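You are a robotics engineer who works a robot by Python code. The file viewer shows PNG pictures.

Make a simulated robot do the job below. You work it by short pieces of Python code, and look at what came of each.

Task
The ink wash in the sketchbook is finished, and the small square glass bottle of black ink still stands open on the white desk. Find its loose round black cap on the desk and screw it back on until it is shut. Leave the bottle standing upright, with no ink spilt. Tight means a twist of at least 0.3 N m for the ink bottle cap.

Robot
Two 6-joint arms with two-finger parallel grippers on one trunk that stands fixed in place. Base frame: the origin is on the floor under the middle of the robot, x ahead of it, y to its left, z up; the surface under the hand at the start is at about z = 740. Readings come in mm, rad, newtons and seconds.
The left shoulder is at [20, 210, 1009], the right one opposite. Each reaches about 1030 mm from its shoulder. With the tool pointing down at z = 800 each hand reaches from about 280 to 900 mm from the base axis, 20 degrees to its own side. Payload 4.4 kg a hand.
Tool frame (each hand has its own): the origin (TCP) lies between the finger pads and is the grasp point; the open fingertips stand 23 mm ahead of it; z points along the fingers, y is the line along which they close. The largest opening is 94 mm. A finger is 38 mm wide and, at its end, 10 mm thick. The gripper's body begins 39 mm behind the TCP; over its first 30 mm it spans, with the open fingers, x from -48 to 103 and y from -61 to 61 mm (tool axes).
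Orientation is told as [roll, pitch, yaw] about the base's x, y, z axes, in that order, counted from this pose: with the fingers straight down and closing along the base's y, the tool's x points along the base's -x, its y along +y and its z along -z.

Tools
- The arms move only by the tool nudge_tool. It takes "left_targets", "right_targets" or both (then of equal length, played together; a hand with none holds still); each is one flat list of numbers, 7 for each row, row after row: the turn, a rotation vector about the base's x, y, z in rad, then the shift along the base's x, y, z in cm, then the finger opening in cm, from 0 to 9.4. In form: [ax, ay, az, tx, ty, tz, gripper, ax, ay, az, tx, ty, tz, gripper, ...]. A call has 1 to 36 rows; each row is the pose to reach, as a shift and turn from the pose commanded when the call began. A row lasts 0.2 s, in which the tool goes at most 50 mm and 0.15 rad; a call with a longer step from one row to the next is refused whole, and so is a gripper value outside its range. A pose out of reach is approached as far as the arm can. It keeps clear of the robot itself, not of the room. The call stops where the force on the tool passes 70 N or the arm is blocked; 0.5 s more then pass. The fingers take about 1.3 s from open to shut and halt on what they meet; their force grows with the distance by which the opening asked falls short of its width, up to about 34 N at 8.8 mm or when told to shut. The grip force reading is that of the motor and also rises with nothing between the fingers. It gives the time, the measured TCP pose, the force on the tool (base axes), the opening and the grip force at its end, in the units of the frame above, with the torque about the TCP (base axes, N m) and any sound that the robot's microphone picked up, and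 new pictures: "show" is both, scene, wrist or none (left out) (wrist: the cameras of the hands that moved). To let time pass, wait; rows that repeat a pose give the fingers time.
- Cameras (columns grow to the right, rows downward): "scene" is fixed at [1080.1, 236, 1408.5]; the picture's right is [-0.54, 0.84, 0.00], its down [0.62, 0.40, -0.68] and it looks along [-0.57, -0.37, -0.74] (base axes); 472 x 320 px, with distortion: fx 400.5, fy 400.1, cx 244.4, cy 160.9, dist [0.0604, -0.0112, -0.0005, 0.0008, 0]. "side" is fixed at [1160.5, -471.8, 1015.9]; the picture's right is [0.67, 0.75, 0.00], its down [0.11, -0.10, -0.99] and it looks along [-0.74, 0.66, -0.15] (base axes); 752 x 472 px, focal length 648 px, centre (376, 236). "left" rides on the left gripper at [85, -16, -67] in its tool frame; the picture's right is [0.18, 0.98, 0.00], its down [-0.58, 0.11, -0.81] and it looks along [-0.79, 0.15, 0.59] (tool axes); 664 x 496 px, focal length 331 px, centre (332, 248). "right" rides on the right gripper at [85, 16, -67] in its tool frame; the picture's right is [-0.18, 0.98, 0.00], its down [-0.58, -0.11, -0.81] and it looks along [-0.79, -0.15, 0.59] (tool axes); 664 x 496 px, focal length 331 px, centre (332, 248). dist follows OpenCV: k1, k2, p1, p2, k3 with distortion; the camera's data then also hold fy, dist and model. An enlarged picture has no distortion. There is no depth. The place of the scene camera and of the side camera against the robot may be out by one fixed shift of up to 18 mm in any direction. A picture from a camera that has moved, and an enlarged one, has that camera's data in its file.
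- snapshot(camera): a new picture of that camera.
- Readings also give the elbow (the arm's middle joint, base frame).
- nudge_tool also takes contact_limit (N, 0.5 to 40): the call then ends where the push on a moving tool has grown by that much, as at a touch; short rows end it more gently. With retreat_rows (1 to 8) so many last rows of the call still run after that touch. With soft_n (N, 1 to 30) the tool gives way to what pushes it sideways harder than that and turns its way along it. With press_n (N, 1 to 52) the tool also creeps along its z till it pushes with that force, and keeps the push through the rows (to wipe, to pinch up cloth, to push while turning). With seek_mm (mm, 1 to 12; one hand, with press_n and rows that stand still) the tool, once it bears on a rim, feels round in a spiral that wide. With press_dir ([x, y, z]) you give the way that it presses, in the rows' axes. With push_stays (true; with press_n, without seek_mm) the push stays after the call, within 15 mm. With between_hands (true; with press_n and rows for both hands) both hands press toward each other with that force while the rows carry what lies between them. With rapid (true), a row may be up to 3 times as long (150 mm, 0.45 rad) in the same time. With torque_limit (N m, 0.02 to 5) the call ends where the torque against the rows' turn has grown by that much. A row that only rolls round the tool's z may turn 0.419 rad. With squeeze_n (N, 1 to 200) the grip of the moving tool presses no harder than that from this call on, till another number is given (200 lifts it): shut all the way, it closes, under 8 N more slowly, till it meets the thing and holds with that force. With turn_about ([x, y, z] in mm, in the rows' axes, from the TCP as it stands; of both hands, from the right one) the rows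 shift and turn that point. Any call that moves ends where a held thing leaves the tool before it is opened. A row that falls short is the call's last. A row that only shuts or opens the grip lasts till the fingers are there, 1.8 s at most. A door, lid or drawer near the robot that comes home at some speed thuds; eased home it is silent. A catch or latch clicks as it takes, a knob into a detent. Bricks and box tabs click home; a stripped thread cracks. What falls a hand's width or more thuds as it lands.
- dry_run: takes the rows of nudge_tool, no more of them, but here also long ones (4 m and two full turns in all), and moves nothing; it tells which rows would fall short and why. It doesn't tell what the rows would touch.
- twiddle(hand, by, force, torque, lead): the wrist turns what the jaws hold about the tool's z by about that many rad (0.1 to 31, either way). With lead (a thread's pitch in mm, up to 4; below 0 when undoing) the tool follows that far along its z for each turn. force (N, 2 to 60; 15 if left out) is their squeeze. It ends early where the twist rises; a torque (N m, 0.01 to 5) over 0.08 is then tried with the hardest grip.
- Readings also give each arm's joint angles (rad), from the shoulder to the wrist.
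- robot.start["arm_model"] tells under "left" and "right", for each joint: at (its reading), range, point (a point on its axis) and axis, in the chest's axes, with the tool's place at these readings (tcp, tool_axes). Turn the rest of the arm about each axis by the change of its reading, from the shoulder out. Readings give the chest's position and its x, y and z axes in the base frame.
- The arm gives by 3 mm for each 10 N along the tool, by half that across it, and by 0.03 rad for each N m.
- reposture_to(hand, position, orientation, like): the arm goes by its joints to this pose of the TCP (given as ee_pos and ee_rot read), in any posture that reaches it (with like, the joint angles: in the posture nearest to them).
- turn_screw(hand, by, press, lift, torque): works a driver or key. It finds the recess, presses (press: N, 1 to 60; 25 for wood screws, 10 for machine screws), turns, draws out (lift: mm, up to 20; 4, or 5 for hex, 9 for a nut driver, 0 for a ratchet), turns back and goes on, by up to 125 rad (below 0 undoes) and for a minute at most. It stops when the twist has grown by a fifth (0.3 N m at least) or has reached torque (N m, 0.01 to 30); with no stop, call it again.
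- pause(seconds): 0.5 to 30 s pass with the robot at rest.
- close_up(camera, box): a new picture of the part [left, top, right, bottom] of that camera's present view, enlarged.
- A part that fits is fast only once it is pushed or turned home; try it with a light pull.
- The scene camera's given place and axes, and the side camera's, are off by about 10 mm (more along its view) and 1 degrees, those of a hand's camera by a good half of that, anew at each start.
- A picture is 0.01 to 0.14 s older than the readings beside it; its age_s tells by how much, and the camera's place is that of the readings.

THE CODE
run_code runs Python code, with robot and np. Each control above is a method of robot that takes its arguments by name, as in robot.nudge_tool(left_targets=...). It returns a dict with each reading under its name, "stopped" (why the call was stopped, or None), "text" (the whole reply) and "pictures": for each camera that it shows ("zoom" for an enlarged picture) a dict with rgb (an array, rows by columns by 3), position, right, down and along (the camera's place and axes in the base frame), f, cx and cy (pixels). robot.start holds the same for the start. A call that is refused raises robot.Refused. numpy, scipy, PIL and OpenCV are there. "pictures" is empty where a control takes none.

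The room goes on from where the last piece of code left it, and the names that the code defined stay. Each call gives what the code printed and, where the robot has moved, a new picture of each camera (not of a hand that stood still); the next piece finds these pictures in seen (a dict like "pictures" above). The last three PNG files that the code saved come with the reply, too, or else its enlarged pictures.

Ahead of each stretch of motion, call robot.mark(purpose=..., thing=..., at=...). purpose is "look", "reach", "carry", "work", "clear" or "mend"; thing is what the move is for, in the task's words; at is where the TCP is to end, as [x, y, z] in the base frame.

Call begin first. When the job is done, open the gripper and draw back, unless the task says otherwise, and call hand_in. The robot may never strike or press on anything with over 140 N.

Request:
begin()

```text
The code runs in /workdir/runs/start0.
time_s: 0.0
left_ee_pos: [721.0, 241.1, 1012.7]
left_ee_rot: [-0.003, -0.003, 0.0]
left_wrist_force: [0.4, -1.0, -0.3]
left_ft_torque: [0.01, 0.0, 0.03]
left_finger_gap: 93.9
left_finger_force: 0.1
left_joint angles: [-0.14, 0.744, 0.0, 1.374, -0.387, 1.107, 0.33]
left_elbow: [363.6, 272.0, 1321.6]
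right_ee_pos: [604.8, -252.8, 964.9]
right_ee_rot: [0.0, 0.001, -0.001]
right_wrist_force: [0.1, -1.0, 0.1]
right_ft_torque: [0.02, 0.03, -0.01]
right_finger_gap: 93.9
right_finger_force: 0.1
right_joint angles: [-0.115, 0.564, 0.0, 1.871, -0.489, 0.81, 0.475]
right_elbow: [303.6, -305.9, 1371.5]
chest position: [0.0, 0.5, 1008.6]
chest axes: [[1.0, 0.0, 0.0], [0.0, 1.0, 0.0], [0.0, 0.0, 1.0]]
at 0 s; pictures: scene, right, left, side
```

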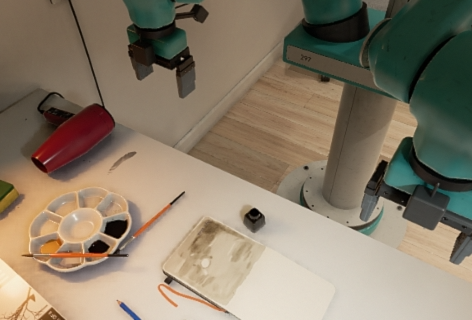

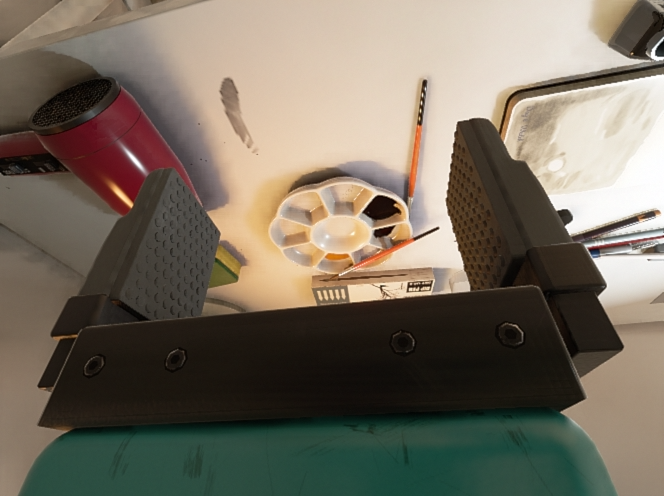

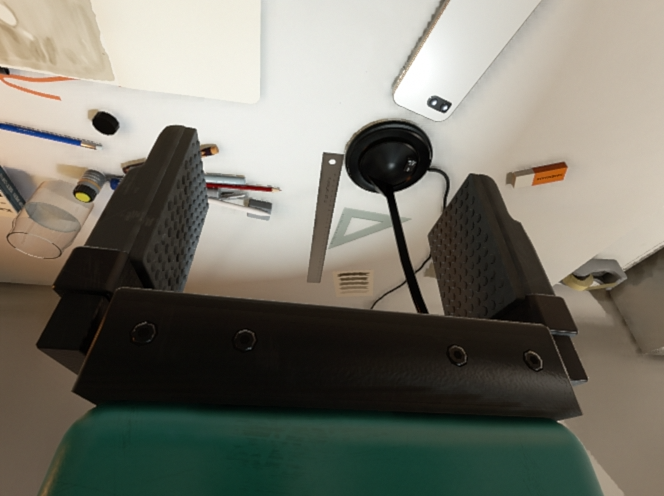

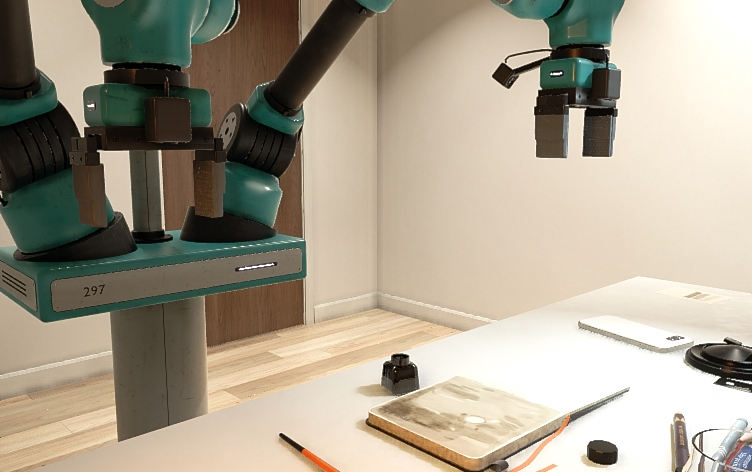

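```python
import numpy as np, json
from PIL import Image
S=robot.start
print(S.keys())
print(S['arm_model'])
for k,p in S['pictures'].items():
    print(k,{a:(b if a!='rgb' else b.shape) for a,b in p.items()})
z1=robot.close_up(camera='side',box=[360,335,440,405])
z2=robot.close_up(camera='side',box=[565,420,645,472])
z3=robot.close_up(camera='scene',box=[230,198,280,240])
for i,z in enumerate([z1,z2,z3]):
    p=z['pictures']['zoom']
    print({a:(b if a!='rgb' else b.shape) for a,b in p.items()})
```

```text
dict_keys(['stopped', 'text', 'time_s', 'left_ee_pos', 'left_ee_rot', 'left_wrist_force', 'left_ft_torque', 'left_finger_gap', 'left_finger_force', 'left_joint angles', 'left_elbow', 'right_ee_pos', 'right_ee_rot', 'right_wrist_force', 'right_ft_torque', 'right_finger_gap', 'right_finger_force', 'right_joint angles', 'right_elbow', 'chest position', 'chest axes', 'pictures', 'arm_model'])
{'left': {'at': [-0.14015, 0.74368, 0.0, 1.37323, -0.38834, 1.10584, 0.32952], 'range': [[-2.25147, 2.25147], [-1.46608, 2.05949], [0.0, 0.0], [0.03491, 2.56563], [-2.86234, 2.86234], [-2.00713, 2.00713], [-3.00197, 3.00197]], 'point': [[20.0, 148.4, -167.7], [20.0, 209.6, 0.0], [114.0, 232.6, 101.5], [363.4, 272.6, 313.8], [484.8, 247.4, 294.8], [720.8, 241.1, 182.1], [720.8, 241.0, 112.1]], 'axis': [[0.0, 0.3429, 0.9394], [0.1397, 0.9302, -0.3395], [0.0, 0.0, 0.0], [0.1397, 0.9302, -0.3395], [-0.8461, 0.2903, 0.447], [0.3241, 0.946, -0.0009], [-0.0011, 0.0014, 1.0]], 'slides': [False, False, False, False, False, False, False], 'tcp': [721.0, 240.9, 5.1], 'tool_axes': [[-1.0, 0.0006, -0.0011], [0.0006, 1.0, -0.0014], [0.0011, -0.0014, -1.0]]}, 'right': {'at': [-0.11589, 0.56444, 0.0, 1.87117, -0.48922, 0.81053, 0.47508], 'range': [[-2.25147, 2.25147], [-1.46608, 2.05949], [0.0, 0.0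], [0.03491, 2.56563], [-2.86234, 2.86234], [-2.00713, 2.00713], [-3.00197, 3.00197]], 'point': [[20.0, -148.4, -167.7], [20.0, -209.6, 0.0], [94.5, -242.1, 114.3], [302.9, -306.6, 361.8], [410.3, -273.1, 306.3], [604.9, -252.4, 132.7], [604.9, -252.4, 62.7]], 'axis': [[0.0, 0.3429, -0.9394], [-0.1157, 0.9331, 0.3406], [0.0, 0.0, 0.0], [-0.1157, 0.9331, 0.3406], [0.6444, 0.3314, -0.6892], [-0.4573, 0.8893, 0.0001], [-0.0001, 0.0001, -1.0]], 'slides': [False, False, False, False, False, False, False], 'tcp': [604.9, -252.4, -44.3], 'tool_axes': [[-1.0, 0.0001, 0.0001], [0.0001, 1.0, 0.0001], [-0.0001, 0.0001, -1.0]]}}
scene {'position': array([1080.1,  236. , 1408.5]), 'right': array([-0.54  ,  0.8417,  0.    ]), 'down': array([ 0.6188,  0.397 , -0.6779]), 'along': array([-0.5706, -0.366 , -0.7352]), 'f': 400.5, 'cx': 244.4, 'cy': 160.9, 'fy': 400.1, 'dist': array([ 0.0604, -0.0112, -0.0005,  0.0008,  0.    ]), 'model': 'radial', 'age_s': 0.091, 'rgb': (320, 472, 3)}
right {'position': array([ 520. , -236.2, 1031.4]), 'right': array([0.184 , 0.9829, 0.0014]), 'down': array([ 0.5807, -0.1098,  0.8067]), 'along': array([ 0.7931, -0.1477, -0.591 ]), 'f': 331.4, 'cx': 332.0, 'cy': 248.0, 'age_s': 0.102, 'rgb': (496, 664, 3)}
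left {'position': array([ 636.9,  224.4, 1082. ]), 'right': array([-0.1831,  0.9831, -0.0012]), 'down': array([0.5805, 0.1092, 0.807 ]), 'along': array([ 0.7935,  0.1471, -0.5906]), 'f': 331.4, 'cx': 332.0, 'cy': 248.0, 'age_s': 0.095, 'rgb': (496, 664, 3)}
side {'position': array([1160.5, -471.8, 1015.9]), 'right': array([0.6657, 0.7462, 0.    ]), 'down': array([ 0.1109, -0.0989, -0.9889]), 'along': array([-0.7379,  0.6583, -0.1486]), 'f': 648.4, 'cx': 376.0, 'cy': 236.0, 'age_s': 0.082, 'rgb': (472, 752, 3)}
{'position': array([1160.5, -471.8, 1015.9]), 'right': array([0.6657, 0.7462, 0.    ]), 'down': array([ 0.1109, -0.0989, -0.9889]), 'along': array([-0.7379,  0.6583, -0.1486]), 'f': 4372.1, 'cx': 214.2, 'cy': -667.5, 'age_s': 0.082, 'rgb': (472, 752, 3)}
{'position': array([1160.5, -471.8, 1015.9]), 'right': array([0.6657, 0.7462, 0.    ]), 'down': array([ 0.1109, -0.0989, -0.9889]), 'along': array([-0.7379,  0.6583, -0.1486]), 'f': 5885.5, 'cx': -1702.6, 'cy': -1670.2, 'age_s': 0.082, 'rgb': (472, 752, 3)}
{'position': array([1080.1,  236. , 1408.5]), 'right': array([-0.54  ,  0.8417,  0.    ]), 'down': array([ 0.6188,  0.397 , -0.6779]), 'along': array([-0.5706, -0.366 , -0.7352]), 'f': 3050.6, 'cx': 155.2, 'cy': -283.1, 'age_s': 0.091, 'rgb': (319, 472, 3)}
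at 0 s; pictures: 002_zoom.png, 003_zoom.png, 004_zoom.png
```

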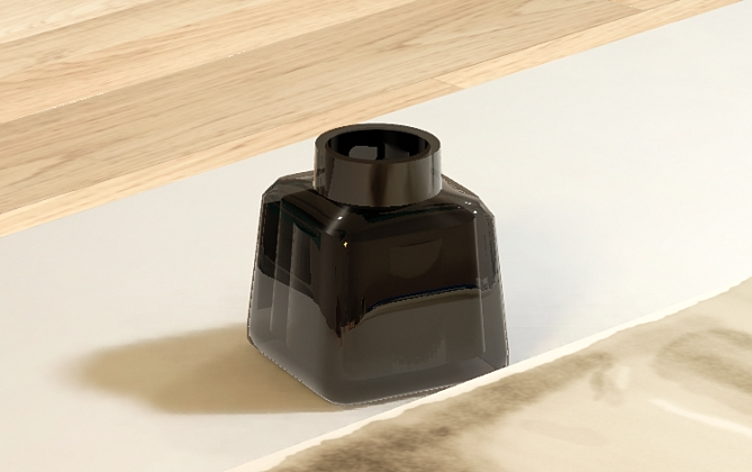

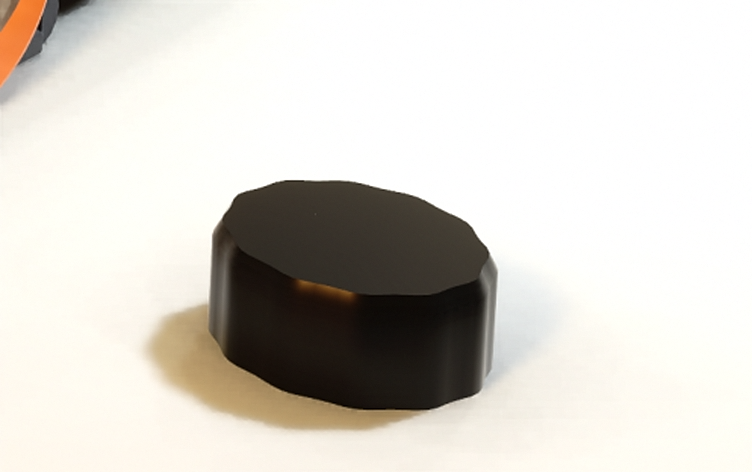

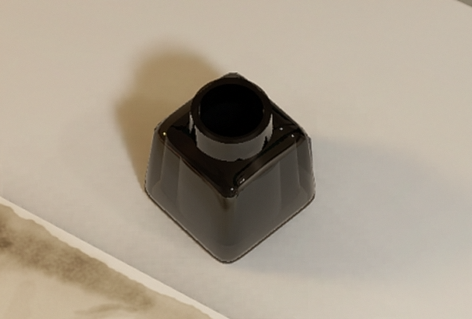

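```python
Z={'sb':z1['pictures']['zoom'],'sc':z2['pictures']['zoom'],'cb':z3['pictures']['zoom']}
Z['lc']=robot.close_up(camera='left',box=[60,90,150,158])['pictures']['zoom']
Z['rb']=robot.close_up(camera='right',box=[574,0,664,68])['pictures']['zoom']
Z['rc']=robot.close_up(camera='right',box=[530,185,620,253])['pictures']['zoom']
def ray(p,u,v):
    if 'dist' in p:
        import cv2
        K=np.array([[p['f'],0,p['cx']],[0,p['fy'],p['cy']],[0,0,1]])
        x,y=cv2.undistortPoints(np.array([[[u,v]]],float),K,np.array(p['dist']))[0,0]
    else:
        x=(u-p['cx'])/p['f'];y=(v-p['cy'])/p['f']
    d=x*np.array(p['right'])+y*np.array(p['down'])+np.array(p['along'])
    return np.array(p['position'],float),d/np.linalg.norm(d)
def atz(p,u,v,z):
    o,d=ray(p,u,v);return o+d*(z-o[2])/d[2]
def tri(*rs):
    A=np.zeros((3,3));b=np.zeros(3)
    for o,d in rs:
        M=np.eye(3)-np.outer(d,d);A+=M;b+=M@o
    x=np.linalg.solve(A,b)
    return x,[np.linalg.norm(np.cross(x-o,d)) for o,d in rs]
def proj(p,X):
    d=np.array(X,float)-p['position']
    z=d@p['along']
    return np.stack([p['cx']+p['f']*(d@p['right'])/z,p['cy']+p['f']*(d@p['down'])/z],-1)
print(tri(ray(Z['sb'],377,143),ray(Z['cb'],231,109)))
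```

```text
(array([680.63420956,   2.86144866, 775.97839562]), [np.float64(10.90856670593777), np.float64(10.908566705937785)])
at 0 s; pictures: 005_zoom.png, 006_zoom.png, 007_zoom.png
```

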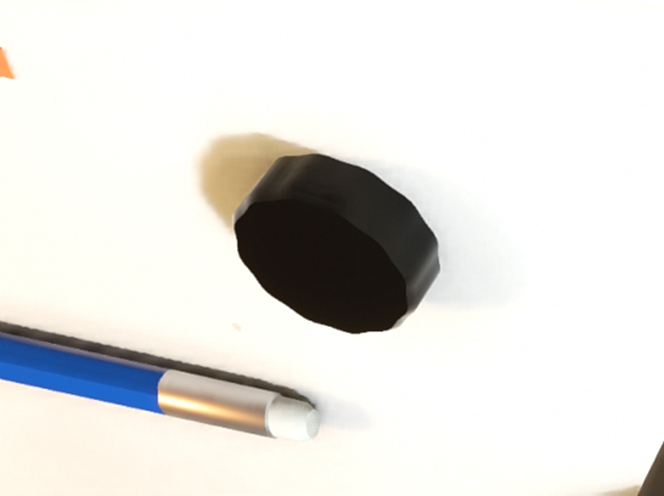

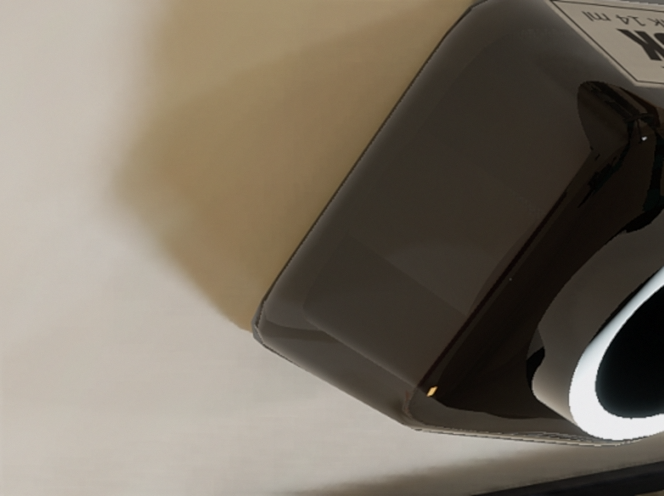

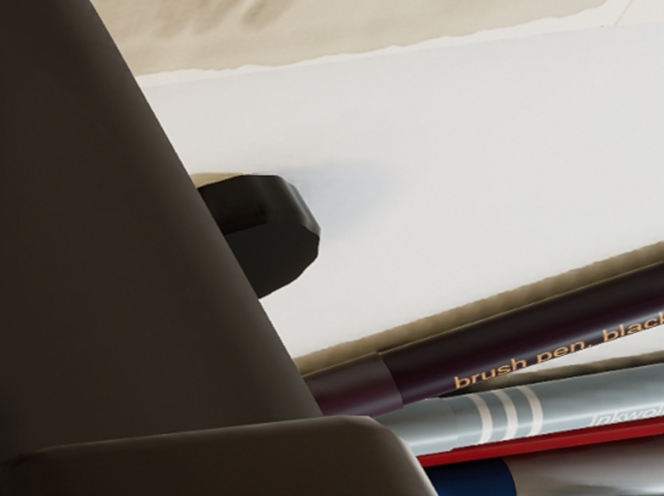

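```python
print('cap top',tri(ray(Z['sc'],355,237),ray(Z['lc'],322,265)))
print('cap top3',tri(ray(Z['sc'],355,237),ray(Z['lc'],322,265),ray(Z['rc'],245,258)))
for z in (745,752,760):
    print(z,atz(Z['sc'],355,237,z),atz(Z['lc'],322,265,z),atz(Z['rc'],245,258,z))
print('bottle')
for z in (770,776,782):
    print(z,atz(Z['sb'],377,143,z),atz(Z['cb'],231,109,z),atz(Z['rb'],660,348,z))
print('base corners scene',[atz(Z['cb'],u,v,740).round(1) for u,v in [(143,190),(226,267),(318,198)]])
print('base corners side',[atz(Z['sb'],u,v,740).round(1) for u,v in [(245,340),(335,408),(512,368)]])
print('base corners right',[atz(Z['rb'],u,v,740).round(1) for u,v in [(247,335),(478,-5)]])
P=S['pictures']
print('sketchbook scene',[atz(P['scene'],u,v,750).round(1) for u,v in [(203,215),(162,268),(336,288)]])
print('sketchbook side',[atz(P['side'],u,v,750).round(1) for u,v in [(368,410),(476,461),(630,388)]])
print('sketchbook left',[atz(P['left'],u,v,750).round(1) for u,v in [(260,102),(0,66)]])
print('sketchbook right',[atz(P['right'],u,v,750).round(1) for u,v in [(510,98),(664,73)]])
print('desk edge',[atz(P['scene'],u,v,740).round(1) for u,v in [(40,89),(300,207),(471,283)]])
print('lamp',atz(P['left'],388,155,750), atz(P['side'],735,360,750))
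```

```text
cap top (array([899.4193915 ,  15.90556889, 756.41105451]), [np.float64(2.884235677559324), np.float64(2.8842356775590976)])
cap top3 (array([902.19516037,   9.01333663, 751.08399951]), [np.float64(9.486892596321823), np.float64(2.031617517465868), np.float64(9.359541623646626)])
745 [889.49772174  40.55629268 745.        ] [905.63613777   7.44943987 745.        ] [900.40001079   2.03897565 745.        ]
752 [896.50036459  27.31711199 752.        ] [900.0540815   11.95583133 752.        ] [891.10252449  -3.78390434 752.        ]
760 [904.50338499  12.18661978 760.        ] [893.67458861  17.105993   760.        ] [880.47682586 -10.43862433 760.        ]
bottle
770 [647.43158586  22.8943659  770.        ] [688.39468738   7.67809164 770.        ] [671.97047012 -17.39159964 770.        ]
776 [659.95053862  10.8237429  776.        ] [692.07555171   9.82363815 776.        ] [668.48224204 -22.41398067 776.        ]
782 [672.46949139  -1.2468801  782.        ] [695.75641604  11.96918467 782.        ] [664.99401395 -27.4363617  782.        ]
base corners scene [array([704.2,  -8.9, 740. ]), array([712.5,  21.7, 740. ]), array([681.7,  30.8, 740. ])]
base corners side [array([641.9,  -2.2, 740. ]), array([673.1, -10.9, 740. ]), array([680.3,  22.4, 740. ])]
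base corners right [array([679.4, -38.4, 740. ]), array([648.6, -30.5, 740. ])]
sketchbook scene [array([736.6, -82. , 750. ]), array([867.6, -75.1, 750. ]), array([734.4, 201.1, 750. ])]
sketchbook side [array([700.4, -71.9, 750. ]), array([837.8, -72.2, 750. ]), array([845.2, 176.4, 750. ])]
sketchbook left [array([839.6, 184.2, 750. ]), array([848.5, -64.2, 750. ])]
sketchbook right [array([ 705.3, -109.6,  750. ]), array([705.9,  11.8, 750. ])]
desk edge [array([ 636.3, -697.6,  740. ]), array([608. ,  68.5, 740. ]), array([592.1, 391.4, 740. ])]
lamp [880.49852703 339.19262705 750.        ] [886.41493786 356.90857501 750.        ]
at 0 s; pictures: none, as the robot has not moved
```

```python
Z['sL']=robot.close_up(camera='side',box=[450,10,690,170])['pictures']['zoom']
Z['sR']=robot.close_up(camera='side',box=[20,60,290,235])['pictures']['zoom']
Z['cR']=robot.close_up(camera='scene',box=[90,0,245,105])['pictures']['zoom']
```

```text
at 0 s; pictures: 008_zoom.png, 009_zoom.png, 010_zoom.png
```

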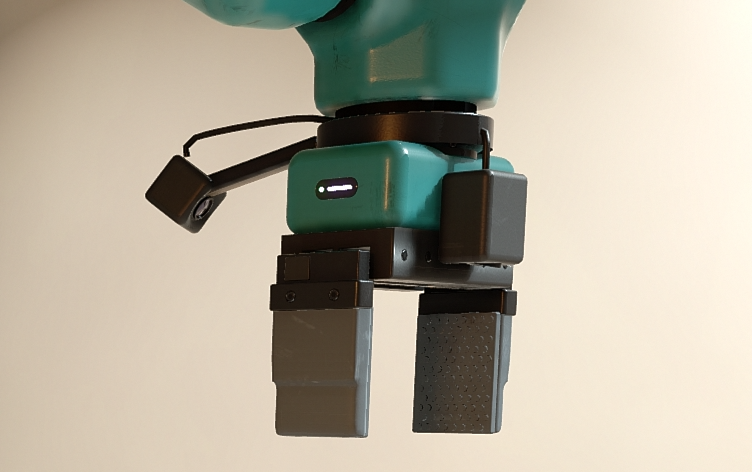

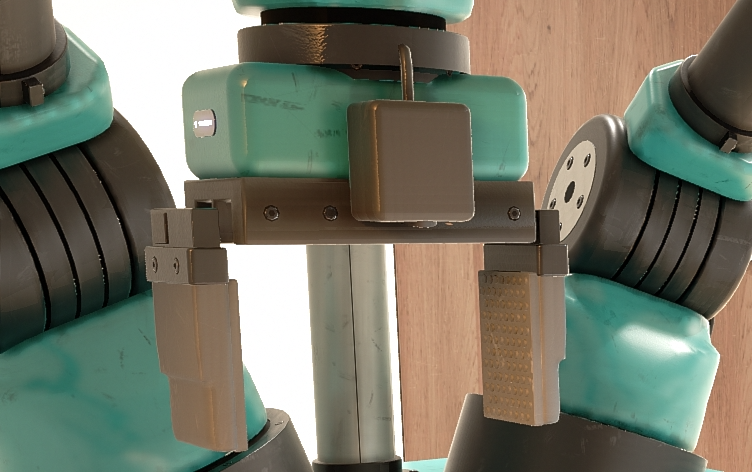

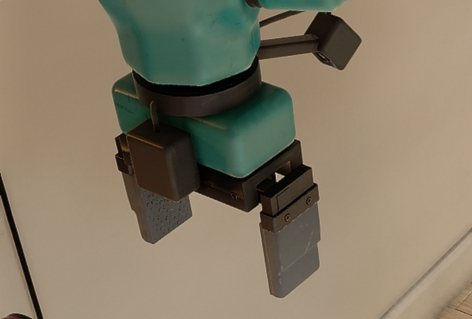

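```python
Z['s1']=robot.close_up(camera='side',box=[265,330,495,472])['pictures']['zoom']
Z['c1']=robot.close_up(camera='scene',box=[90,180,297,320])['pictures']['zoom']
Z['r1']=robot.close_up(camera='right',box=[400,0,664,197])['pictures']['zoom']
```

```text
at 0 s; pictures: 011_zoom.png, 012_zoom.png, 013_zoom.png
```

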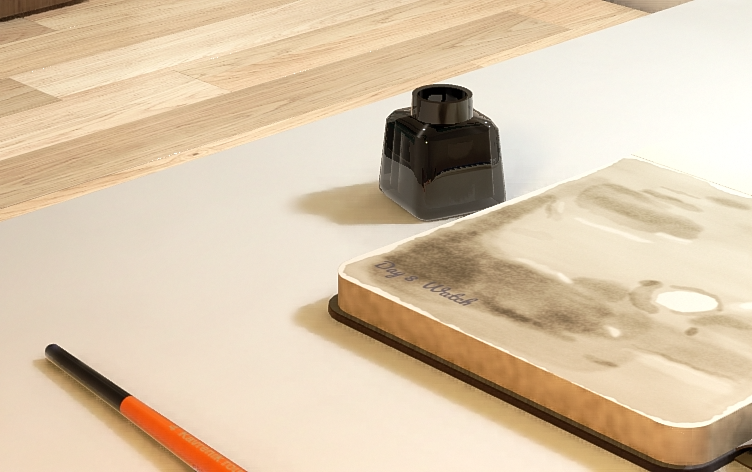

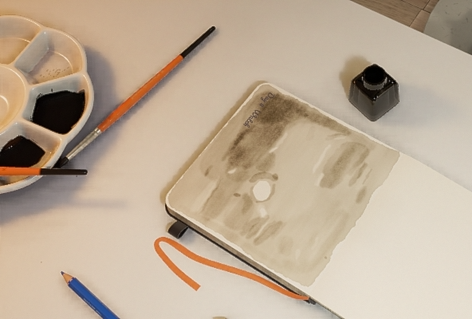

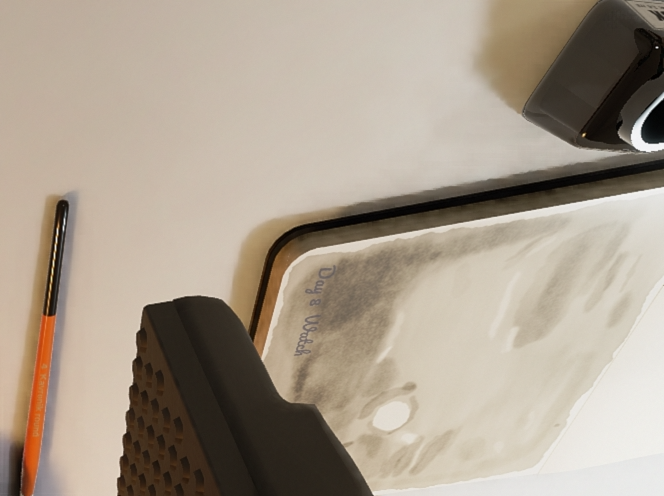

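```python
Z['s2']=robot.close_up(camera='side',box=[460,289,752,472])['pictures']['zoom']
Z['l1']=robot.close_up(camera='left',box=[0,0,300,224])['pictures']['zoom']
Z['l2']=robot.close_up(camera='left',box=[300,0,600,224])['pictures']['zoom']
```

```text
at 0 s; pictures: 014_zoom.png, 015_zoom.png, 016_zoom.png
```

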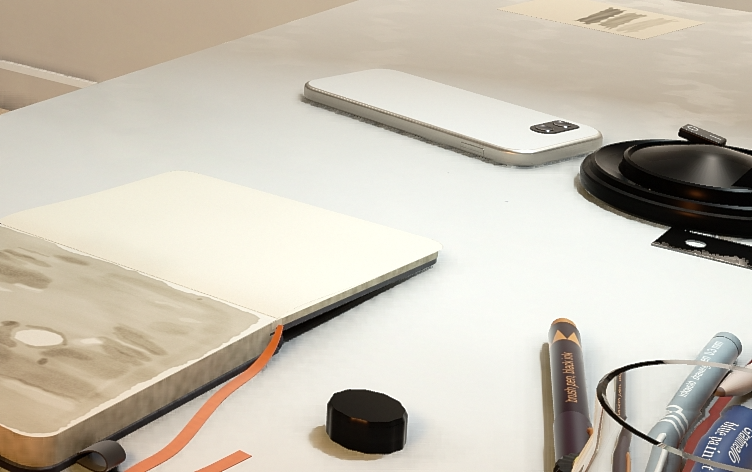

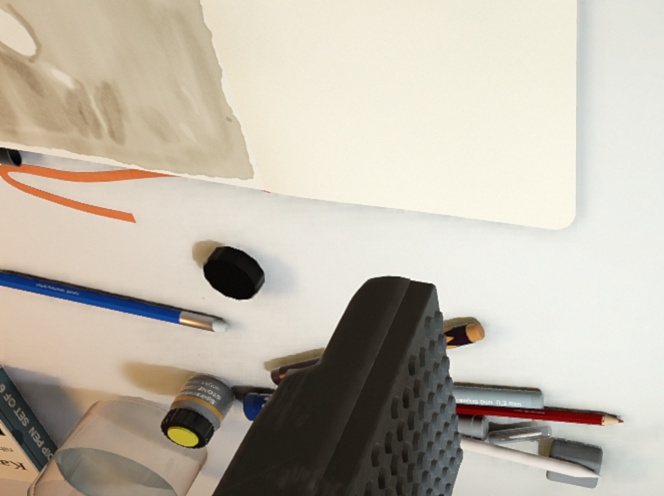

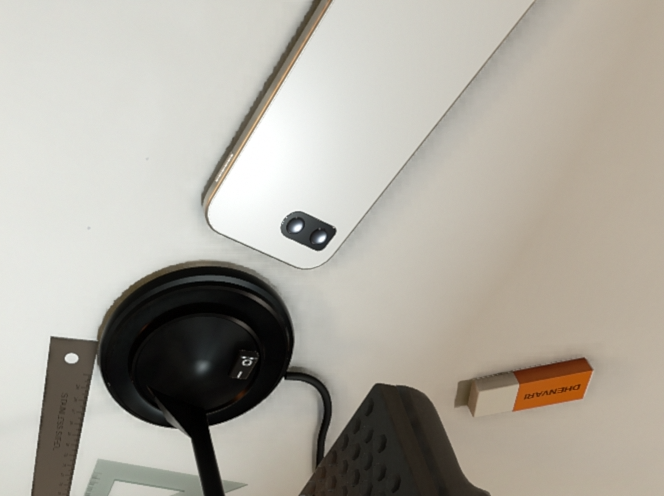

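```python
from scipy.optimize import least_squares
from scipy.spatial.transform import Rotation as Rot
R0=np.diag([-1.,1,-1])
def toolR(rpy): return Rot.from_euler('xyz',rpy).as_matrix()@R0
def rpy_of(R): return Rot.from_matrix(R@R0.T).as_euler('xyz')
def tp(h,loc,r=S): return np.array(r[h+'_ee_pos'])+toolR(r[h+'_ee_rot'])@np.array(loc,float)
known=[('sL',(276,434),tp('left',[19,-57,23])),('sL',(362,437),tp('left',[-19,-57,23])),('sL',(412,431),tp('left',[19,47,23])),('sL',(494,434),tp('left',[-19,47,23])),
('sR',(175,438),tp('right',[19,-57,23])),('sR',(247,449),tp('right',[-19,-47,23])),('sR',(483,416),tp('right',[19,47,23])),('sR',(538,427),tp('right',[-19,47,23])),('sR',(559,423),tp('right',[-19,57,23])),
('cR',(280,298),tp('right',[-19,57,23])),('cR',(320,266),tp('right',[19,57,23])),('cR',(153,244),tp('right',[-19,-47,23])),('cR',(192,215),tp('right',[19,-47,23])),
('r1',(143,305),tp('right',[19,47,23])),('l1',(436,283),tp('left',[19,-47,23])),('l2',(374,383),tp('left',[19,47,23]))]
for k,uv,X in known: print(k,uv,proj(Z[k],X).round(0))
pts={'sun':[('s1',(686,301)),('c1',(262,190)),('r1',(391,416)),('l1',(12,30))],
'brushend':[('s1',(51,351)),('c1',(213,28)),('r1',(63,204))],
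'brushmid':[('s1',(127,405)),('c1',(181,57)),('r1',(49,316))],
'washcorner':[('s2',(260,318)),('c1',(309,287)),('l1',(253,179)),('r1',(533,468))],
'ribbon':[('s2',(246,454)),('c1',(198,288)),('l1',(134,218))],
'cap':[('sc',(355,237)),('lc',(322,265))],
'mouth':[('sb',(377,143)),('cb',(231,109))],
'hole':[('s2',(696,244)),('l2',(71,358))],
'phone':[('s2',(554,127)),('l2',(308,231))],
'pentip':[('s2',(563,327)),('l1',(476,331))],
'D':[('s1',(380,264)),('c1',(271,94)),('r1',(326,271))],
'bc':[('sb',(335,406)),('cb',(144,190)),('rb',(250,335))],
}
camof=lambda k:{'s':0,'c':1,'l':2,'r':3}[k[0]]
def adj(p,c):
    q=dict(p);R=Rot.from_rotvec(c[3:]).as_matrix()
    q['position']=p['position']+c[:3]
    for a in('right','down','along'):q[a]=R@p[a]
    return q
names=list(pts)
X0=np.array([tri(*[ray(Z[k],*uv) for k,uv in pts[n]])[0] for n in names])
def res(x):
    C=x[:24].reshape(4,6);X=x[24:].reshape(-1,3);r=[]
    for i in range(4):
        s=(12,0.017) if i<2 else (4,0.009)
        r+=list(C[i,:3]/s[0])+list(C[i,3:]/s[1])
    def e(k,uv,Y,s):
        o,d=ray(adj(Z[k],C[camof(k)]),*uv);return list(np.cross(Y-o,d)/s)
    for k,uv,Y in known:r+=e(k,uv,Y,1.2)
    for n,Y in zip(names,X):
        for k,uv in pts[n]:r+=e(k,uv,Y,0.8)
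    r.append((X[names.index('hole'),2]-X[names.index('ribbon'),2])/0.7)
    r.append((X[names.index('bc'),2]-X[names.index('ribbon'),2])/1)
    r.append((X[names.index('ribbon'),2]-740.5)/4)
    return np.array(r)
sol=least_squares(res,np.r_[np.zeros(24),X0.ravel()],x_scale=np.r_[np.tile([1,1,1,.001,.001,.001],4),np.ones(X0.size)])
C=sol.x[:24].reshape(4,6);X=sol.x[24:].reshape(-1,3)
np.set_printoptions(suppress=True,precision=3,linewidth=150)
cov=np.linalg.inv(sol.jac.T@sol.jac);sd=np.sqrt(np.diag(cov))
print(sol.cost,C)
for i,(n,Y) in enumerate(zip(names,X)):print(n,Y.round(1),sd[24+3*i:27+3*i].round(1))
```

```text
sL (276, 434) [259. 444.]
sL (362, 437) [341. 447.]
sL (412, 431) [398. 440.]
sL (494, 434) [478. 442.]
sR (175, 438) [127. 453.]
sR (247, 449) [202. 463.]
sR (483, 416) [445. 426.]
sR (538, 427) [495. 437.]
sR (559, 423) [523. 434.]
cR (280, 298) [281. 267.]
cR (320, 266) [318. 236.]
cR (153, 244) [156. 214.]
cR (192, 215) [195. 186.]
r1 (143, 305) [176. 315.]
l1 (436, 283) [434. 261.]
l2 (374, 383) [392. 360.]
11.954250251803233 [[  0.183 -15.045  -3.508  -0.      0.001  -0.001]
 [-21.148 -13.977 -10.429  -0.015   0.008  -0.001]
 [ -4.614   1.058   0.925  -0.01   -0.      0.002]
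 [  0.354   2.512   1.537   0.009   0.001   0.005]]
sun [794.7 -36.  752.5] [1.3 1.3 1.1]
brushend [ 681.4 -176.6  742.4] [1.3 0.9 1.1]
brushmid [ 723.8 -180.1  743.6] [1.3 1.  1.2]
washcorner [839.3  38.7 752.9] [1.3 1.5 1.1]
ribbon [879.8 -33.2 740.4] [1.5 1.6 1.1]
cap [899.5   7.8 751. ] [1.5 1.8 1.4]
mouth [668.7 -11.4 776.6] [1.4 1.2 1.2]
hole [907.1 273.7 740.3] [1.5 1.9 1.2]
phone [802.9 370.4 748.4] [1.6 2.1 1.3]
pentip [911.8 128.6 746.6] [1.4 1.7 1.3]
D [717.6 -83.8 753. ] [1.2 1.1 1. ]
bc [679.8 -30.6 740.5] [1.3 1.2 1. ]
at 0 s; pictures: none, as the robot has not moved
```

```python
A={k:adj(p,C[camof(k)]) for k,p in Z.items()}
mouth=X[names.index('mouth')].copy();cap=X[names.index('cap')].copy()
print('neck dia',np.linalg.norm(atz(A['sb'],314,143,776.6)-atz(A['sb'],441,143,776.6)),np.linalg.norm(atz(A['cb'],191,109,776.6)-atz(A['cb'],271,109,776.6)))
print('cap dia',np.linalg.norm(atz(A['lc'],237,222,751)-atz(A['lc'],403,318,751)), np.linalg.norm(atz(A['sc'],210,240,751)-atz(A['sc'],497,260,751)))
def onvert(p,u,v,xy):
    o,d=ray(p,u,v);t=(np.array(xy)-o[:2])@d[:2]/(d[:2]@d[:2]);return o+t*d
dv=(A['sb']['position']-mouth)[:2];dv/=np.linalg.norm(dv)
print('neck top front',onvert(A['sb'],377,163,mouth[:2]+10*dv),'neck bottom front',onvert(A['sb'],377,207,mouth[:2]+10*dv))
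dv=(A['sc']['position']-cap)[:2];dv/=np.linalg.norm(dv)
print('cap top front',onvert(A['sc'],380,295,cap[:2]+11*dv),'cap bottom front',onvert(A['sc'],378,409,cap[:2]+12*dv))
print('base corners scene',[atz(A['cb'],u,v,740.5).round(1) for u,v in [(141,191),(226,268),(319,197)]])
print('base corners side',[atz(A['sb'],u,v,740.5).round(1) for u,v in [(243,338),(333,408),(515,372)]])
print('base corners right',[atz(A['rb'],u,v,740.5).round(1) for u,v in [(243,332),(478,-5)]])
print('shoulder',[atz(A['cb'],u,v,767).round(1) for u,v in [(152,130),(228,200),(312,137)]])
print('shoulder tri',tri(ray(A['cb'],155,130),ray(A['sb'],335,233),ray(A['rb'],410,425)))
print('desk edge',[atz(adj(P['scene'],C[1]),u,v,740).round(1) for u,v in [(40,89),(300,207),(471,283)]])
print('sketch edge',[atz(A['c1'],u,v,753).round(1) for u,v in [(268,83),(400,152),(470,190)]])
for h in ('left','right'):
    d=(np.array([cap[0],cap[1],766])-np.array(S[h+'_ee_pos']))/10
    for dz in (0,2,5):
        r=robot.dry_run(**{h+'_targets':[0,0,0,d[0],d[1],d[2]+dz,5]})
        print(h,dz,r)
```

```text
neck dia 20.659952611456514 20.019030329131816
cap dia 23.68552664052111 25.968828565505785
neck top front [675.865 -18.371 776.8  ] neck bottom front [675.888 -18.348 769.445]
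cap top front [906.897  -0.764 750.867] cap bottom front [907.687  -1.482 740.137]
base corners scene [array([680.7, -30.9, 740.5]), array([688.9,   0. , 740.5]), array([657.7,   9. , 740.5])]
base corners side [array([648.5, -22.5, 740.5]), array([680. , -31.8, 740.5]), array([688.9,   0.4, 740.5])]
base corners right [array([679.6, -31.1, 740.5]), array([649. , -22.6, 740.5])]
shoulder [array([678.9, -28.4, 767. ]), array([686.7,  -1.1, 767. ]), array([659.2,   6.8, 767. ])]
shoulder tri (array([677.877, -28.255, 767.554]), [np.float64(0.971456889150117), np.float64(1.0208874643920005), np.float64(0.1823306400650252)])
desk edge [array([ 604.6, -730.8,  740. ]), array([584.6,  46.2, 740. ]), array([572.4, 366. , 740. ])]
sketch edge [array([710. , -92.5, 753. ]), array([707.9,  37.5, 753. ]), array([708. , 100.8, 753. ])]
left 0 {'stopped': None, 'text': 'left hand would fall short: row 1 (row 1: the arm is stretched; short by 92.0 mm and 0.0 rad; no clear posture reaches the last pose from here)', 'left hand would fall short': 'row 1 (row 1: the arm is stretched; short by 92.0 mm and 0.0 rad; no clear posture reaches the last pose from here)', 'pictures': {}}
left 2 {'stopped': None, 'text': 'left hand would fall short: row 1 (row 1: the arm is stretched; short by 89.0 mm and 0.0 rad; no clear posture reaches the last pose from here)', 'left hand would fall short': 'row 1 (row 1: the arm is stretched; short by 89.0 mm and 0.0 rad; no clear posture reaches the last pose from here)', 'pictures': {}}
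left 5 {'stopped': None, 'text': 'left hand would fall short: row 1 (row 1: the arm is stretched; short by 86.0 mm and 0.0 rad; no clear posture reaches the last pose from here)', 'left hand would fall short': 'row 1 (row 1: the arm is stretched; short by 86.0 mm and 0.0 rad; no clear posture reaches the last pose from here)', 'pictures': {}}
right 0 {'stopped': None, 'text': 'right hand would fall short: row 1 (row 1: the arm is stretched; short by 73.0 mm and 0.0 rad; no clear posture reaches the last pose from here)', 'right hand would fall short': 'row 1 (row 1: the arm is stretched; short by 73.0 mm and 0.0 rad; no clear posture reaches the last pose from here)', 'pictures': {}}
right 2 {'stopped': None, 'text': 'right hand would fall short: row 1 (row 1: the arm is stretched; short by 71.0 mm and 0.0 rad; no clear posture reaches the last pose from here)', 'right hand would fall short': 'row 1 (row 1: the arm is stretched; short by 71.0 mm and 0.0 rad; no clear posture reaches the last pose from here)', 'pictures': {}}
right 5 {'stopped': None, 'text': 'right hand would fall short: row 1 (row 1: the arm is stretched; short by 69.0 mm and 0.0 rad; no clear posture reaches the last pose from here)', 'right hand would fall short': 'row 1 (row 1: the arm is stretched; short by 69.0 mm and 0.0 rad; no clear posture reaches the last pose from here)', 'pictures': {}}
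at 0 s; pictures: scene, side
```

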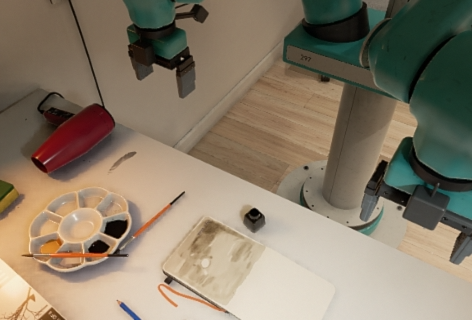

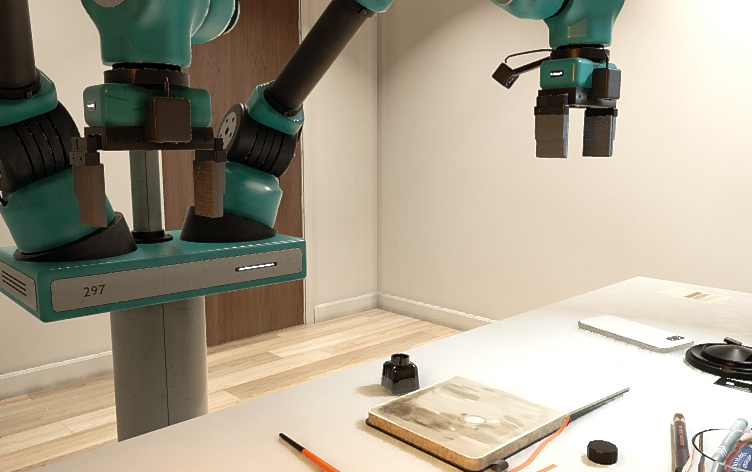

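```python
def aty(p,u,v,y):
    o,d=ray(p,u,v);return o+d*(y-o[1])/d[1]
L0=np.array(S['left_ee_pos']);RL0=toolR(S['left_ee_rot'])
for uv,ys in [((146,197),(-35,-30)),((180,223),(-35,-30)),((196,233),(-10,-3)),((177,156),(-35,-30)),((440,263),(-14,)),((488,265),(-14,)),((524,262),(14,)),((393,278),(-57,-50)),((282,236),(-57,-50))]:
    print(uv,[ (RL0.T@(aty(A['sL'],*uv,L0[1]+y)-L0)).round(0) for y in ys])
def leanR(yaw,lean): return Rot.from_euler('z',yaw).as_matrix()@Rot.from_euler('y',-lean).as_matrix()@R0
chest=np.array(S['chest position'])
cmd={h:[(np.array(S[h+'_ee_pos'])+np.array(S['arm_model'][h]['tcp'])+chest)/2,R0.copy()] for h in('left','right')}
def row(h,p,R,g):
    return list(Rot.from_matrix(R@cmd[h][1].T).as_rotvec())+list((np.array(p)-cmd[h][0])/10)+[g/10]
for h,yaw in(('right',14),('left',-13)):
  for lean in (20,22,24,26,28,30):
    R=leanR(np.radians(yaw),np.radians(lean))
    fw=np.array([np.cos(np.radians(yaw)),np.sin(np.radians(yaw)),0])
    corner=np.array([cap[0],cap[1],741.5])-3*fw
    p=corner-R@[19,0,23]
    r=robot.dry_run(**{h+'_targets':row(h,p,R,45)})
    print(h,lean,p.round(1),r['text'],[(p+R@c).round(0) for c in ([103,16,-55],[120,16,-72])])
```

```text
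(146, 197) [array([107., -35., -80.]), array([111., -30., -81.])]
(180, 223) [array([ 88., -35., -68.]), array([ 92., -30., -68.])]
(196, 233) [array([ 98., -10., -65.]), array([103.,  -3., -66.])]
(177, 156) [array([ 90., -35., -96.]), array([ 94., -30., -97.])]
(440, 263) [array([-26., -14., -46.])]
(488, 265) [array([-47., -14., -44.])]
(524, 262) [array([-47.,  14., -46.])]
(393, 278) [array([-31., -57., -38.]), array([-27., -50., -39.])]
(282, 236) [array([ 20., -57., -57.]), array([ 25., -50., -58.])]
right 20 [906.3   9.5 769.6] right hand would fall short: row 1 (row 1: the arm is stretched; short by 9.0 mm and 0.0 rad; no clear posture reaches the last pose from here; it does with the tool turned by [0.122, -0.506, 0.0] rad about the base axes) [array([790.,  -3., 786.]), array([769.,  -8., 796.])]
right 22 [905.3   9.2 769.9] every row is in reach [array([789.,  -3., 782.]), array([767.,  -9., 792.])]
right 24 [904.4   9.  770.2] every row is in reach [array([787.,  -4., 779.]), array([766.,  -9., 787.])]
right 26 [903.4   8.8 770.5] every row is in reach [array([786.,  -4., 775.]), array([764.,  -9., 783.])]
right 28 [902.4   8.5 770.7] every row is in reach [array([785.,  -4., 771.]), array([763., -10., 778.])]
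right 30 [901.4   8.3 770.9] every row is in reach [array([784.,  -4., 767.]), array([762., -10., 773.])]
left 20 [906.3   6.2 769.6] left hand would fall short: row 1 (row 1: the arm is stretched; short by 4.0 mm and 0.0 rad; no clear posture reaches the last pose from here; it does with the tool turned by [-0.122, -0.506, 0.0] rad about the base axes) [array([797.,  48., 786.]), array([776.,  53., 796.])]
left 22 [905.4   6.4 769.9] every row is in reach [array([796.,  48., 782.]), array([774.,  53., 792.])]
left 24 [904.4   6.7 770.2] every row is in reach [array([795.,  48., 779.]), array([773.,  54., 787.])]
left 26 [903.4   6.9 770.5] every row is in reach [array([793.,  49., 775.]), array([771.,  54., 783.])]
left 28 [902.4   7.1 770.7] every row is in reach [array([792.,  49., 771.]), array([770.,  54., 778.])]
left 30 [901.4   7.3 770.9] every row is in reach [array([791.,  49., 767.]), array([769.,  54., 773.])]
at 0 s; pictures: scene, side
```

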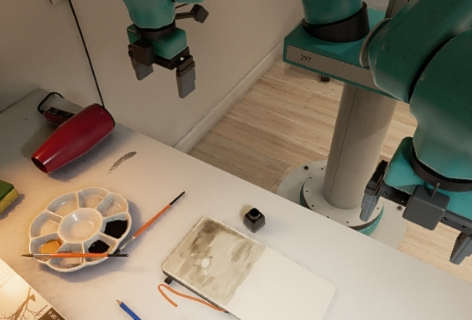

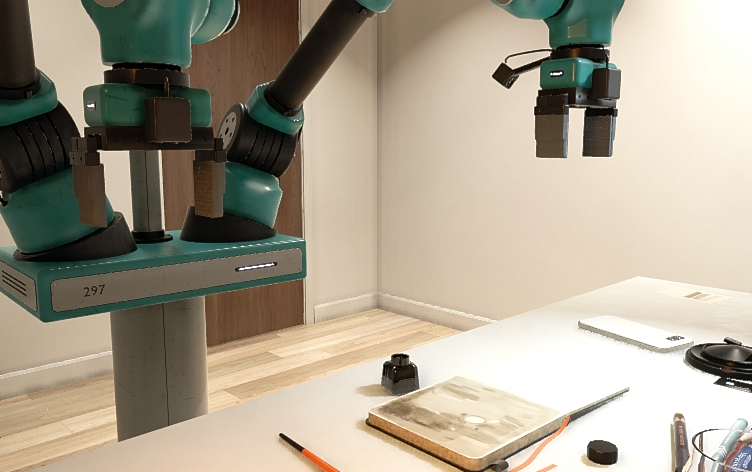

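```python
from scipy.spatial.transform import Slerp
grip={'left':94.,'right':94.}
def ease(t): return t*t*(3-2*t)
def bez(Ps,t):
    Ps=[np.array(p,float) for p in Ps]
    while len(Ps)>1: Ps=[a*(1-t)+b*t for a,b in zip(Ps,Ps[1:])]
    return Ps[0]
def path(h,p1,R1,g1,n,via=()):
    p0,Ra=cmd[h];sl=Slerp([0,1],Rot.from_matrix([Ra,R1]));out=[]
    for i in range(1,n+1):
        s=ease(i/n);out.append((bez([p0,*via,p1],s),sl(s).as_matrix(),grip[h]+(g1-grip[h])*s))
    return out
def rows(h,pl): return [float(v) for p,R,g in pl for v in row(h,p,R,g)]
def brief(r,h):
    print('t',r['time_s'],'stopped',r['stopped'])
    for k in('ee_pos','ee_rot','wrist_force','ft_torque','finger_gap','finger_force','joint angles'): print(' ',k,r[h+'_'+k])
    print('  cmd',cmd[h][0].round(1),rpy_of(cmd[h][1]).round(3))
def go(h,pl,**kw):
    r=robot.nudge_tool(**{h+'_targets':rows(h,pl)},**kw)
    cmd[h]=[pl[-1][0].copy(),pl[-1][1].copy()];grip[h]=pl[-1][2]
    brief(r,h);return r
yaw=np.radians(14);lean=np.radians(25)
Rg=leanR(yaw,lean);fw=np.array([np.cos(yaw),np.sin(yaw),0])
pg=np.array([cap[0],cap[1],741.3])-4*fw-Rg@[19,0,23]
pre=pg+[0,0,35]-12*fw
pl=path('right',pre,Rg,44,16,via=[pre+[0,0,110]-45*fw])
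print(robot.dry_run(right_targets=rows('right',pl))['text'])
robot.mark(purpose='reach',thing='ink bottle cap',at=[float(v) for v in pg])
r1=go('right',pl)
Z['rc2']=robot.close_up(camera='right',box=[200,0,464,197])['pictures']['zoom']
Z['sc2']=robot.close_up(camera='side',box=[500,340,710,472])['pictures']['zoom']
```

```text
every row is in reach
t 3.9 stopped None
  ee_pos [890.8, 4.7, 804.6]
  ee_rot [0.004, -0.432, 0.244]
  wrist_force [-0.1, -0.4, -0.5]
  ft_torque [-0.01, -0.01, 0.0]
  finger_gap 42.9
  finger_force 0.0
  joint angles [-0.283, 1.391, 0.0, 0.799, -0.538, 0.668, 0.344]
  cmd [891.3   5.7 805.2] [ 0.    -0.436  0.244]
at 4 s; pictures: scene, right, side, 039_zoom.png, 040_zoom.png
```

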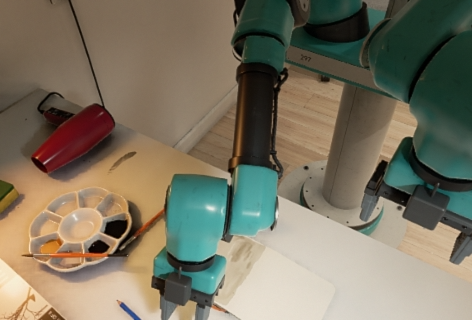

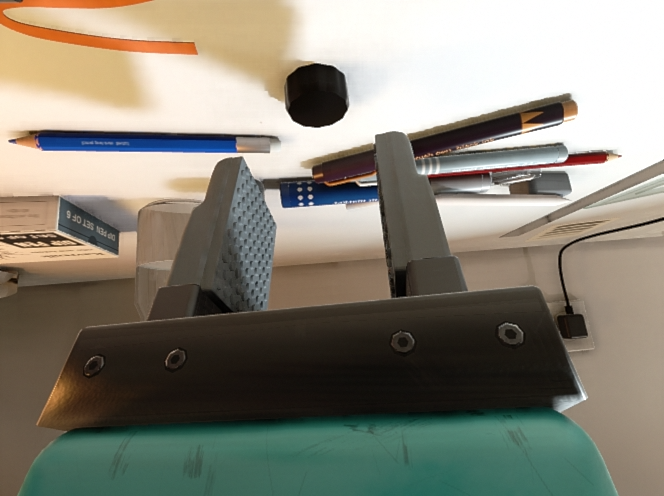

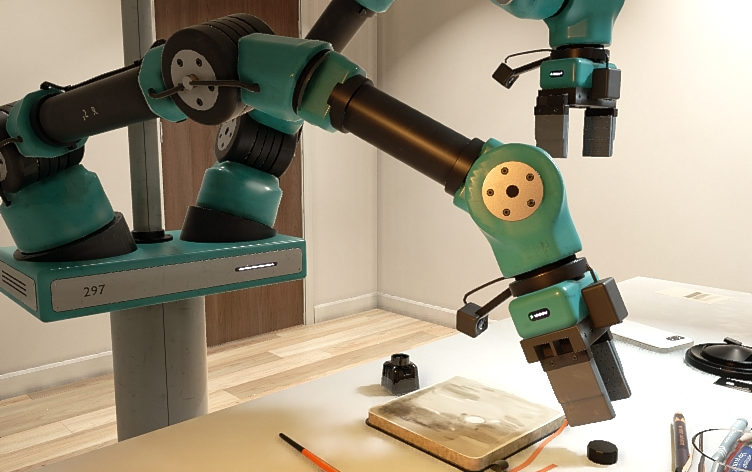

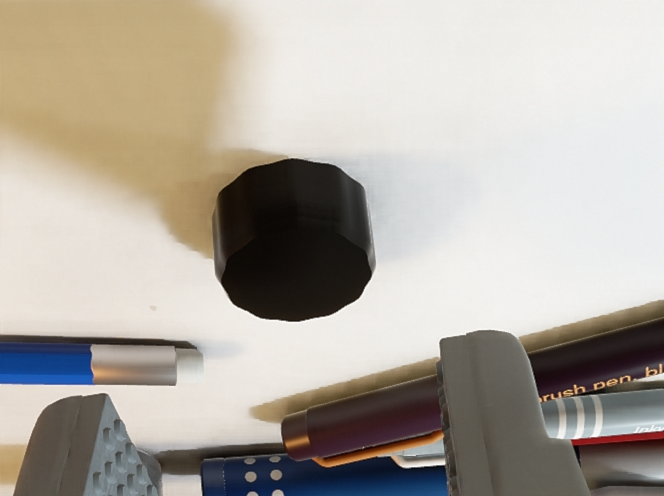

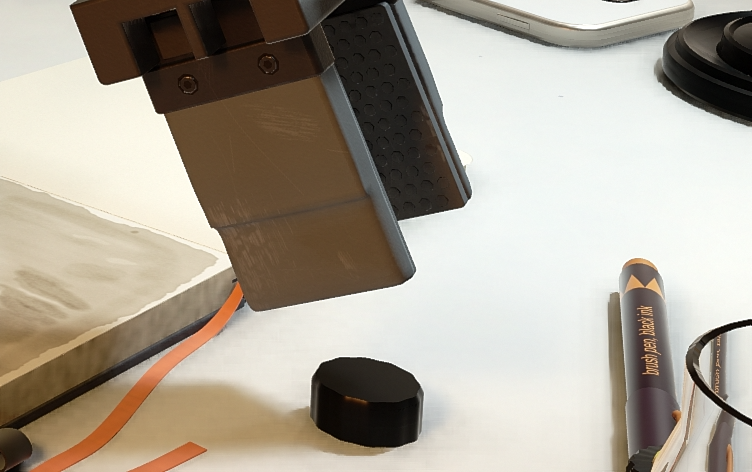

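```python
print({a:b for a,b in Z['rc2'].items() if a!='rgb'})
print(tp('right',[85,16,-67],r1), cmd['right'][0]+cmd['right'][1]@[85,16,-67])
def adj2(k,C):
    p=Z[k];c=C[camof(k)].copy()
    if camof(k)>=2:
        p0=P['left' if camof(k)==2 else 'right']
        M=np.stack([p[a] for a in('right','down','along')],1)@np.stack([p0[a] for a in('right','down','along')],0)
        c=np.r_[M@c[:3],M@c[3:]]
    return adj(p,c)
def tpm(h,loc,r): return (tp(h,loc,r)+cmd[h][0]+cmd[h][1]@np.array(loc,float))/2
g=42.9/2
known+=[('sc2',(252,313),tpm('right',[19,-g-10,23],r1)),('sc2',(405,284),tpm('right',[-19,-g-10,23],r1)),('sc2',(464,207),tpm('right',[-19,g,23],r1)),
('rc2',(106,393),tp('right',[19,-g,23],r1)),('rc2',(440,337),tp('right',[19,g,23],r1))]
pts['cap'].append(('rc2',(296,274)))
Z['rf1']=seen['right']
pts['ribbon'].append(('rf1',(195,48)))
pts['pentip'].append(('rf1',(574,110)))
pts['eraser']=[('rc2',(200,366)),('lc',(317,420))]
pts['speck']=[('rc2',(153,308)),('lc',(237,326))]
def fit():
    global names,C,X,A
    names=list(pts)
    X0=np.array([tri(*[ray(Z[k],*uv) for k,uv in pts[n]])[0] for n in names])
    def res(x):
        C=x[:24].reshape(4,6);X=x[24:].reshape(-1,3);r=[]
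        AA={k:adj2(k,C) for k in Z}
        for i in range(4):
            s=(12,0.017) if i<2 else (4,0.009)
            r+=list(C[i,:3]/s[0])+list(C[i,3:]/s[1])
        def e(k,uv,Y,s):
            o,d=ray(AA[k],*uv);return list(np.cross(Y-o,d)/s)
        for k,uv,Y in known:r+=e(k,uv,Y,1.0)
        for n,Y in zip(names,X):
            for k,uv in pts[n]:r+=e(k,uv,Y,0.7)
        zt=X[names.index('speck'),2]
        r+=[(X[names.index('hole'),2]-zt-.5)/0.5,(X[names.index('bc'),2]-zt-.5)/0.7,(X[names.index('ribbon'),2]-zt-.4)/.3,(zt-740)/4]
        return np.array(r)
    sol=least_squares(res,np.r_[C.ravel(),X0.ravel()],x_scale=np.r_[np.tile([1,1,1,.001,.001,.001],4),np.ones(X0.size)])
    C=sol.x[:24].reshape(4,6);X=sol.x[24:].reshape(-1,3)
    sd=np.sqrt(np.diag(np.linalg.inv(sol.jac.T@sol.jac)))
    print(sol.cost,C)
    for i,(n,Y) in enumerate(zip(names,X)):print(n,Y.round(1),sd[24+3*i:27+3*i].round(1))
    A={k:adj2(k,C) for k in Z}
fit()
for k,uv,Y in known[-5:]: print(k,uv,proj(A[k],Y).round(0))
```

```text
{'position': array([783.6,  -4.4, 830.5]), 'right': array([-0.076,  0.994,  0.081]), 'down': array([ 0.212, -0.063,  0.975]), 'along': array([ 0.974,  0.091, -0.205]), 'f': 833.6, 'cx': 332.0, 'cy': 623.8, 'age_s': 0.092}
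[784.848  -5.466 829.914] [785.17   -4.23  829.975]
19.401364802657902 [[  4.716 -13.112  -1.312  -0.002  -0.001   0.004]
 [-21.294 -10.965  -7.509  -0.015   0.005   0.001]
 [ -4.85    0.65    1.03   -0.008  -0.001   0.008]
 [  1.721   1.571   0.234   0.013   0.      0.008]]
sun [796.  -34.7 752.2] [0.7 0.7 0.7]
brushend [ 682.4 -176.1  741.7] [0.9 0.7 0.8]
brushmid [ 724.9 -179.5  743. ] [0.9 0.7 0.8]
washcorner [840.4  40.2 752.7] [0.7 0.7 0.7]
ribbon [881.3 -31.5 740.1] [0.7 0.7 0.6]
cap [900.8   9.6 750.6] [0.8 0.7 0.7]
mouth [669.  -10.4 775.8] [1.  0.8 0.9]
hole [907.3 275.7 740.1] [1.  1.1 0.7]
phone [802.4 372.1 747.9] [1.1 1.5 1.1]
pentip [912.4 130.9 746.4] [0.7 0.8 0.7]
D [718.6 -82.9 752.5] [0.8 0.7 0.7]
bc [680.7 -29.7 740. ] [0.8 0.8 0.6]
eraser [940.1  -7.4 742.8] [1.8 0.9 1.4]
speck [924.8 -15.2 739.7] [1.1 0.8 0.6]
sc2 (252, 313) [252. 313.]
sc2 (405, 284) [409. 284.]
sc2 (464, 207) [467. 206.]
rc2 (106, 393) [111. 391.]
rc2 (440, 337) [433. 339.]
at 4 s; pictures: none, as the robot has not moved
```

```python
cap=X[names.index('cap')].copy();mouth=X[names.index('mouth')].copy()
pg=np.array([cap[0],cap[1]+0.2,741.3])-4*fw-Rg@[19,0,23]
robot.mark(purpose='reach',thing='ink bottle cap',at=[float(v) for v in pg])
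r2=go('right',path('right',pg,Rg,36,6),contact_limit=4)
Z['rc3']=robot.close_up(camera='right',box=[220,70,420,219])['pictures']['zoom']
Z['sc3']=robot.close_up(camera='side',box=[545,397,665,472])['pictures']['zoom']
```

```text
t 5.9 stopped None
  ee_pos [903.1, 10.5, 769.4]
  ee_rot [-0.002, -0.439, 0.245]
  wrist_force [-0.4, -0.7, 0.8]
  ft_torque [-0.02, -0.03, -0.02]
  finger_gap 36.9
  finger_force 0.1
  joint angles [-0.272, 1.508, 0.0, 0.62, -0.508, 0.712, 0.288]
  cmd [904.2  10.7 770.2] [ 0.    -0.436  0.244]
at 6 s; pictures: scene, right, side, 043_zoom.png, 044_zoom.png
```

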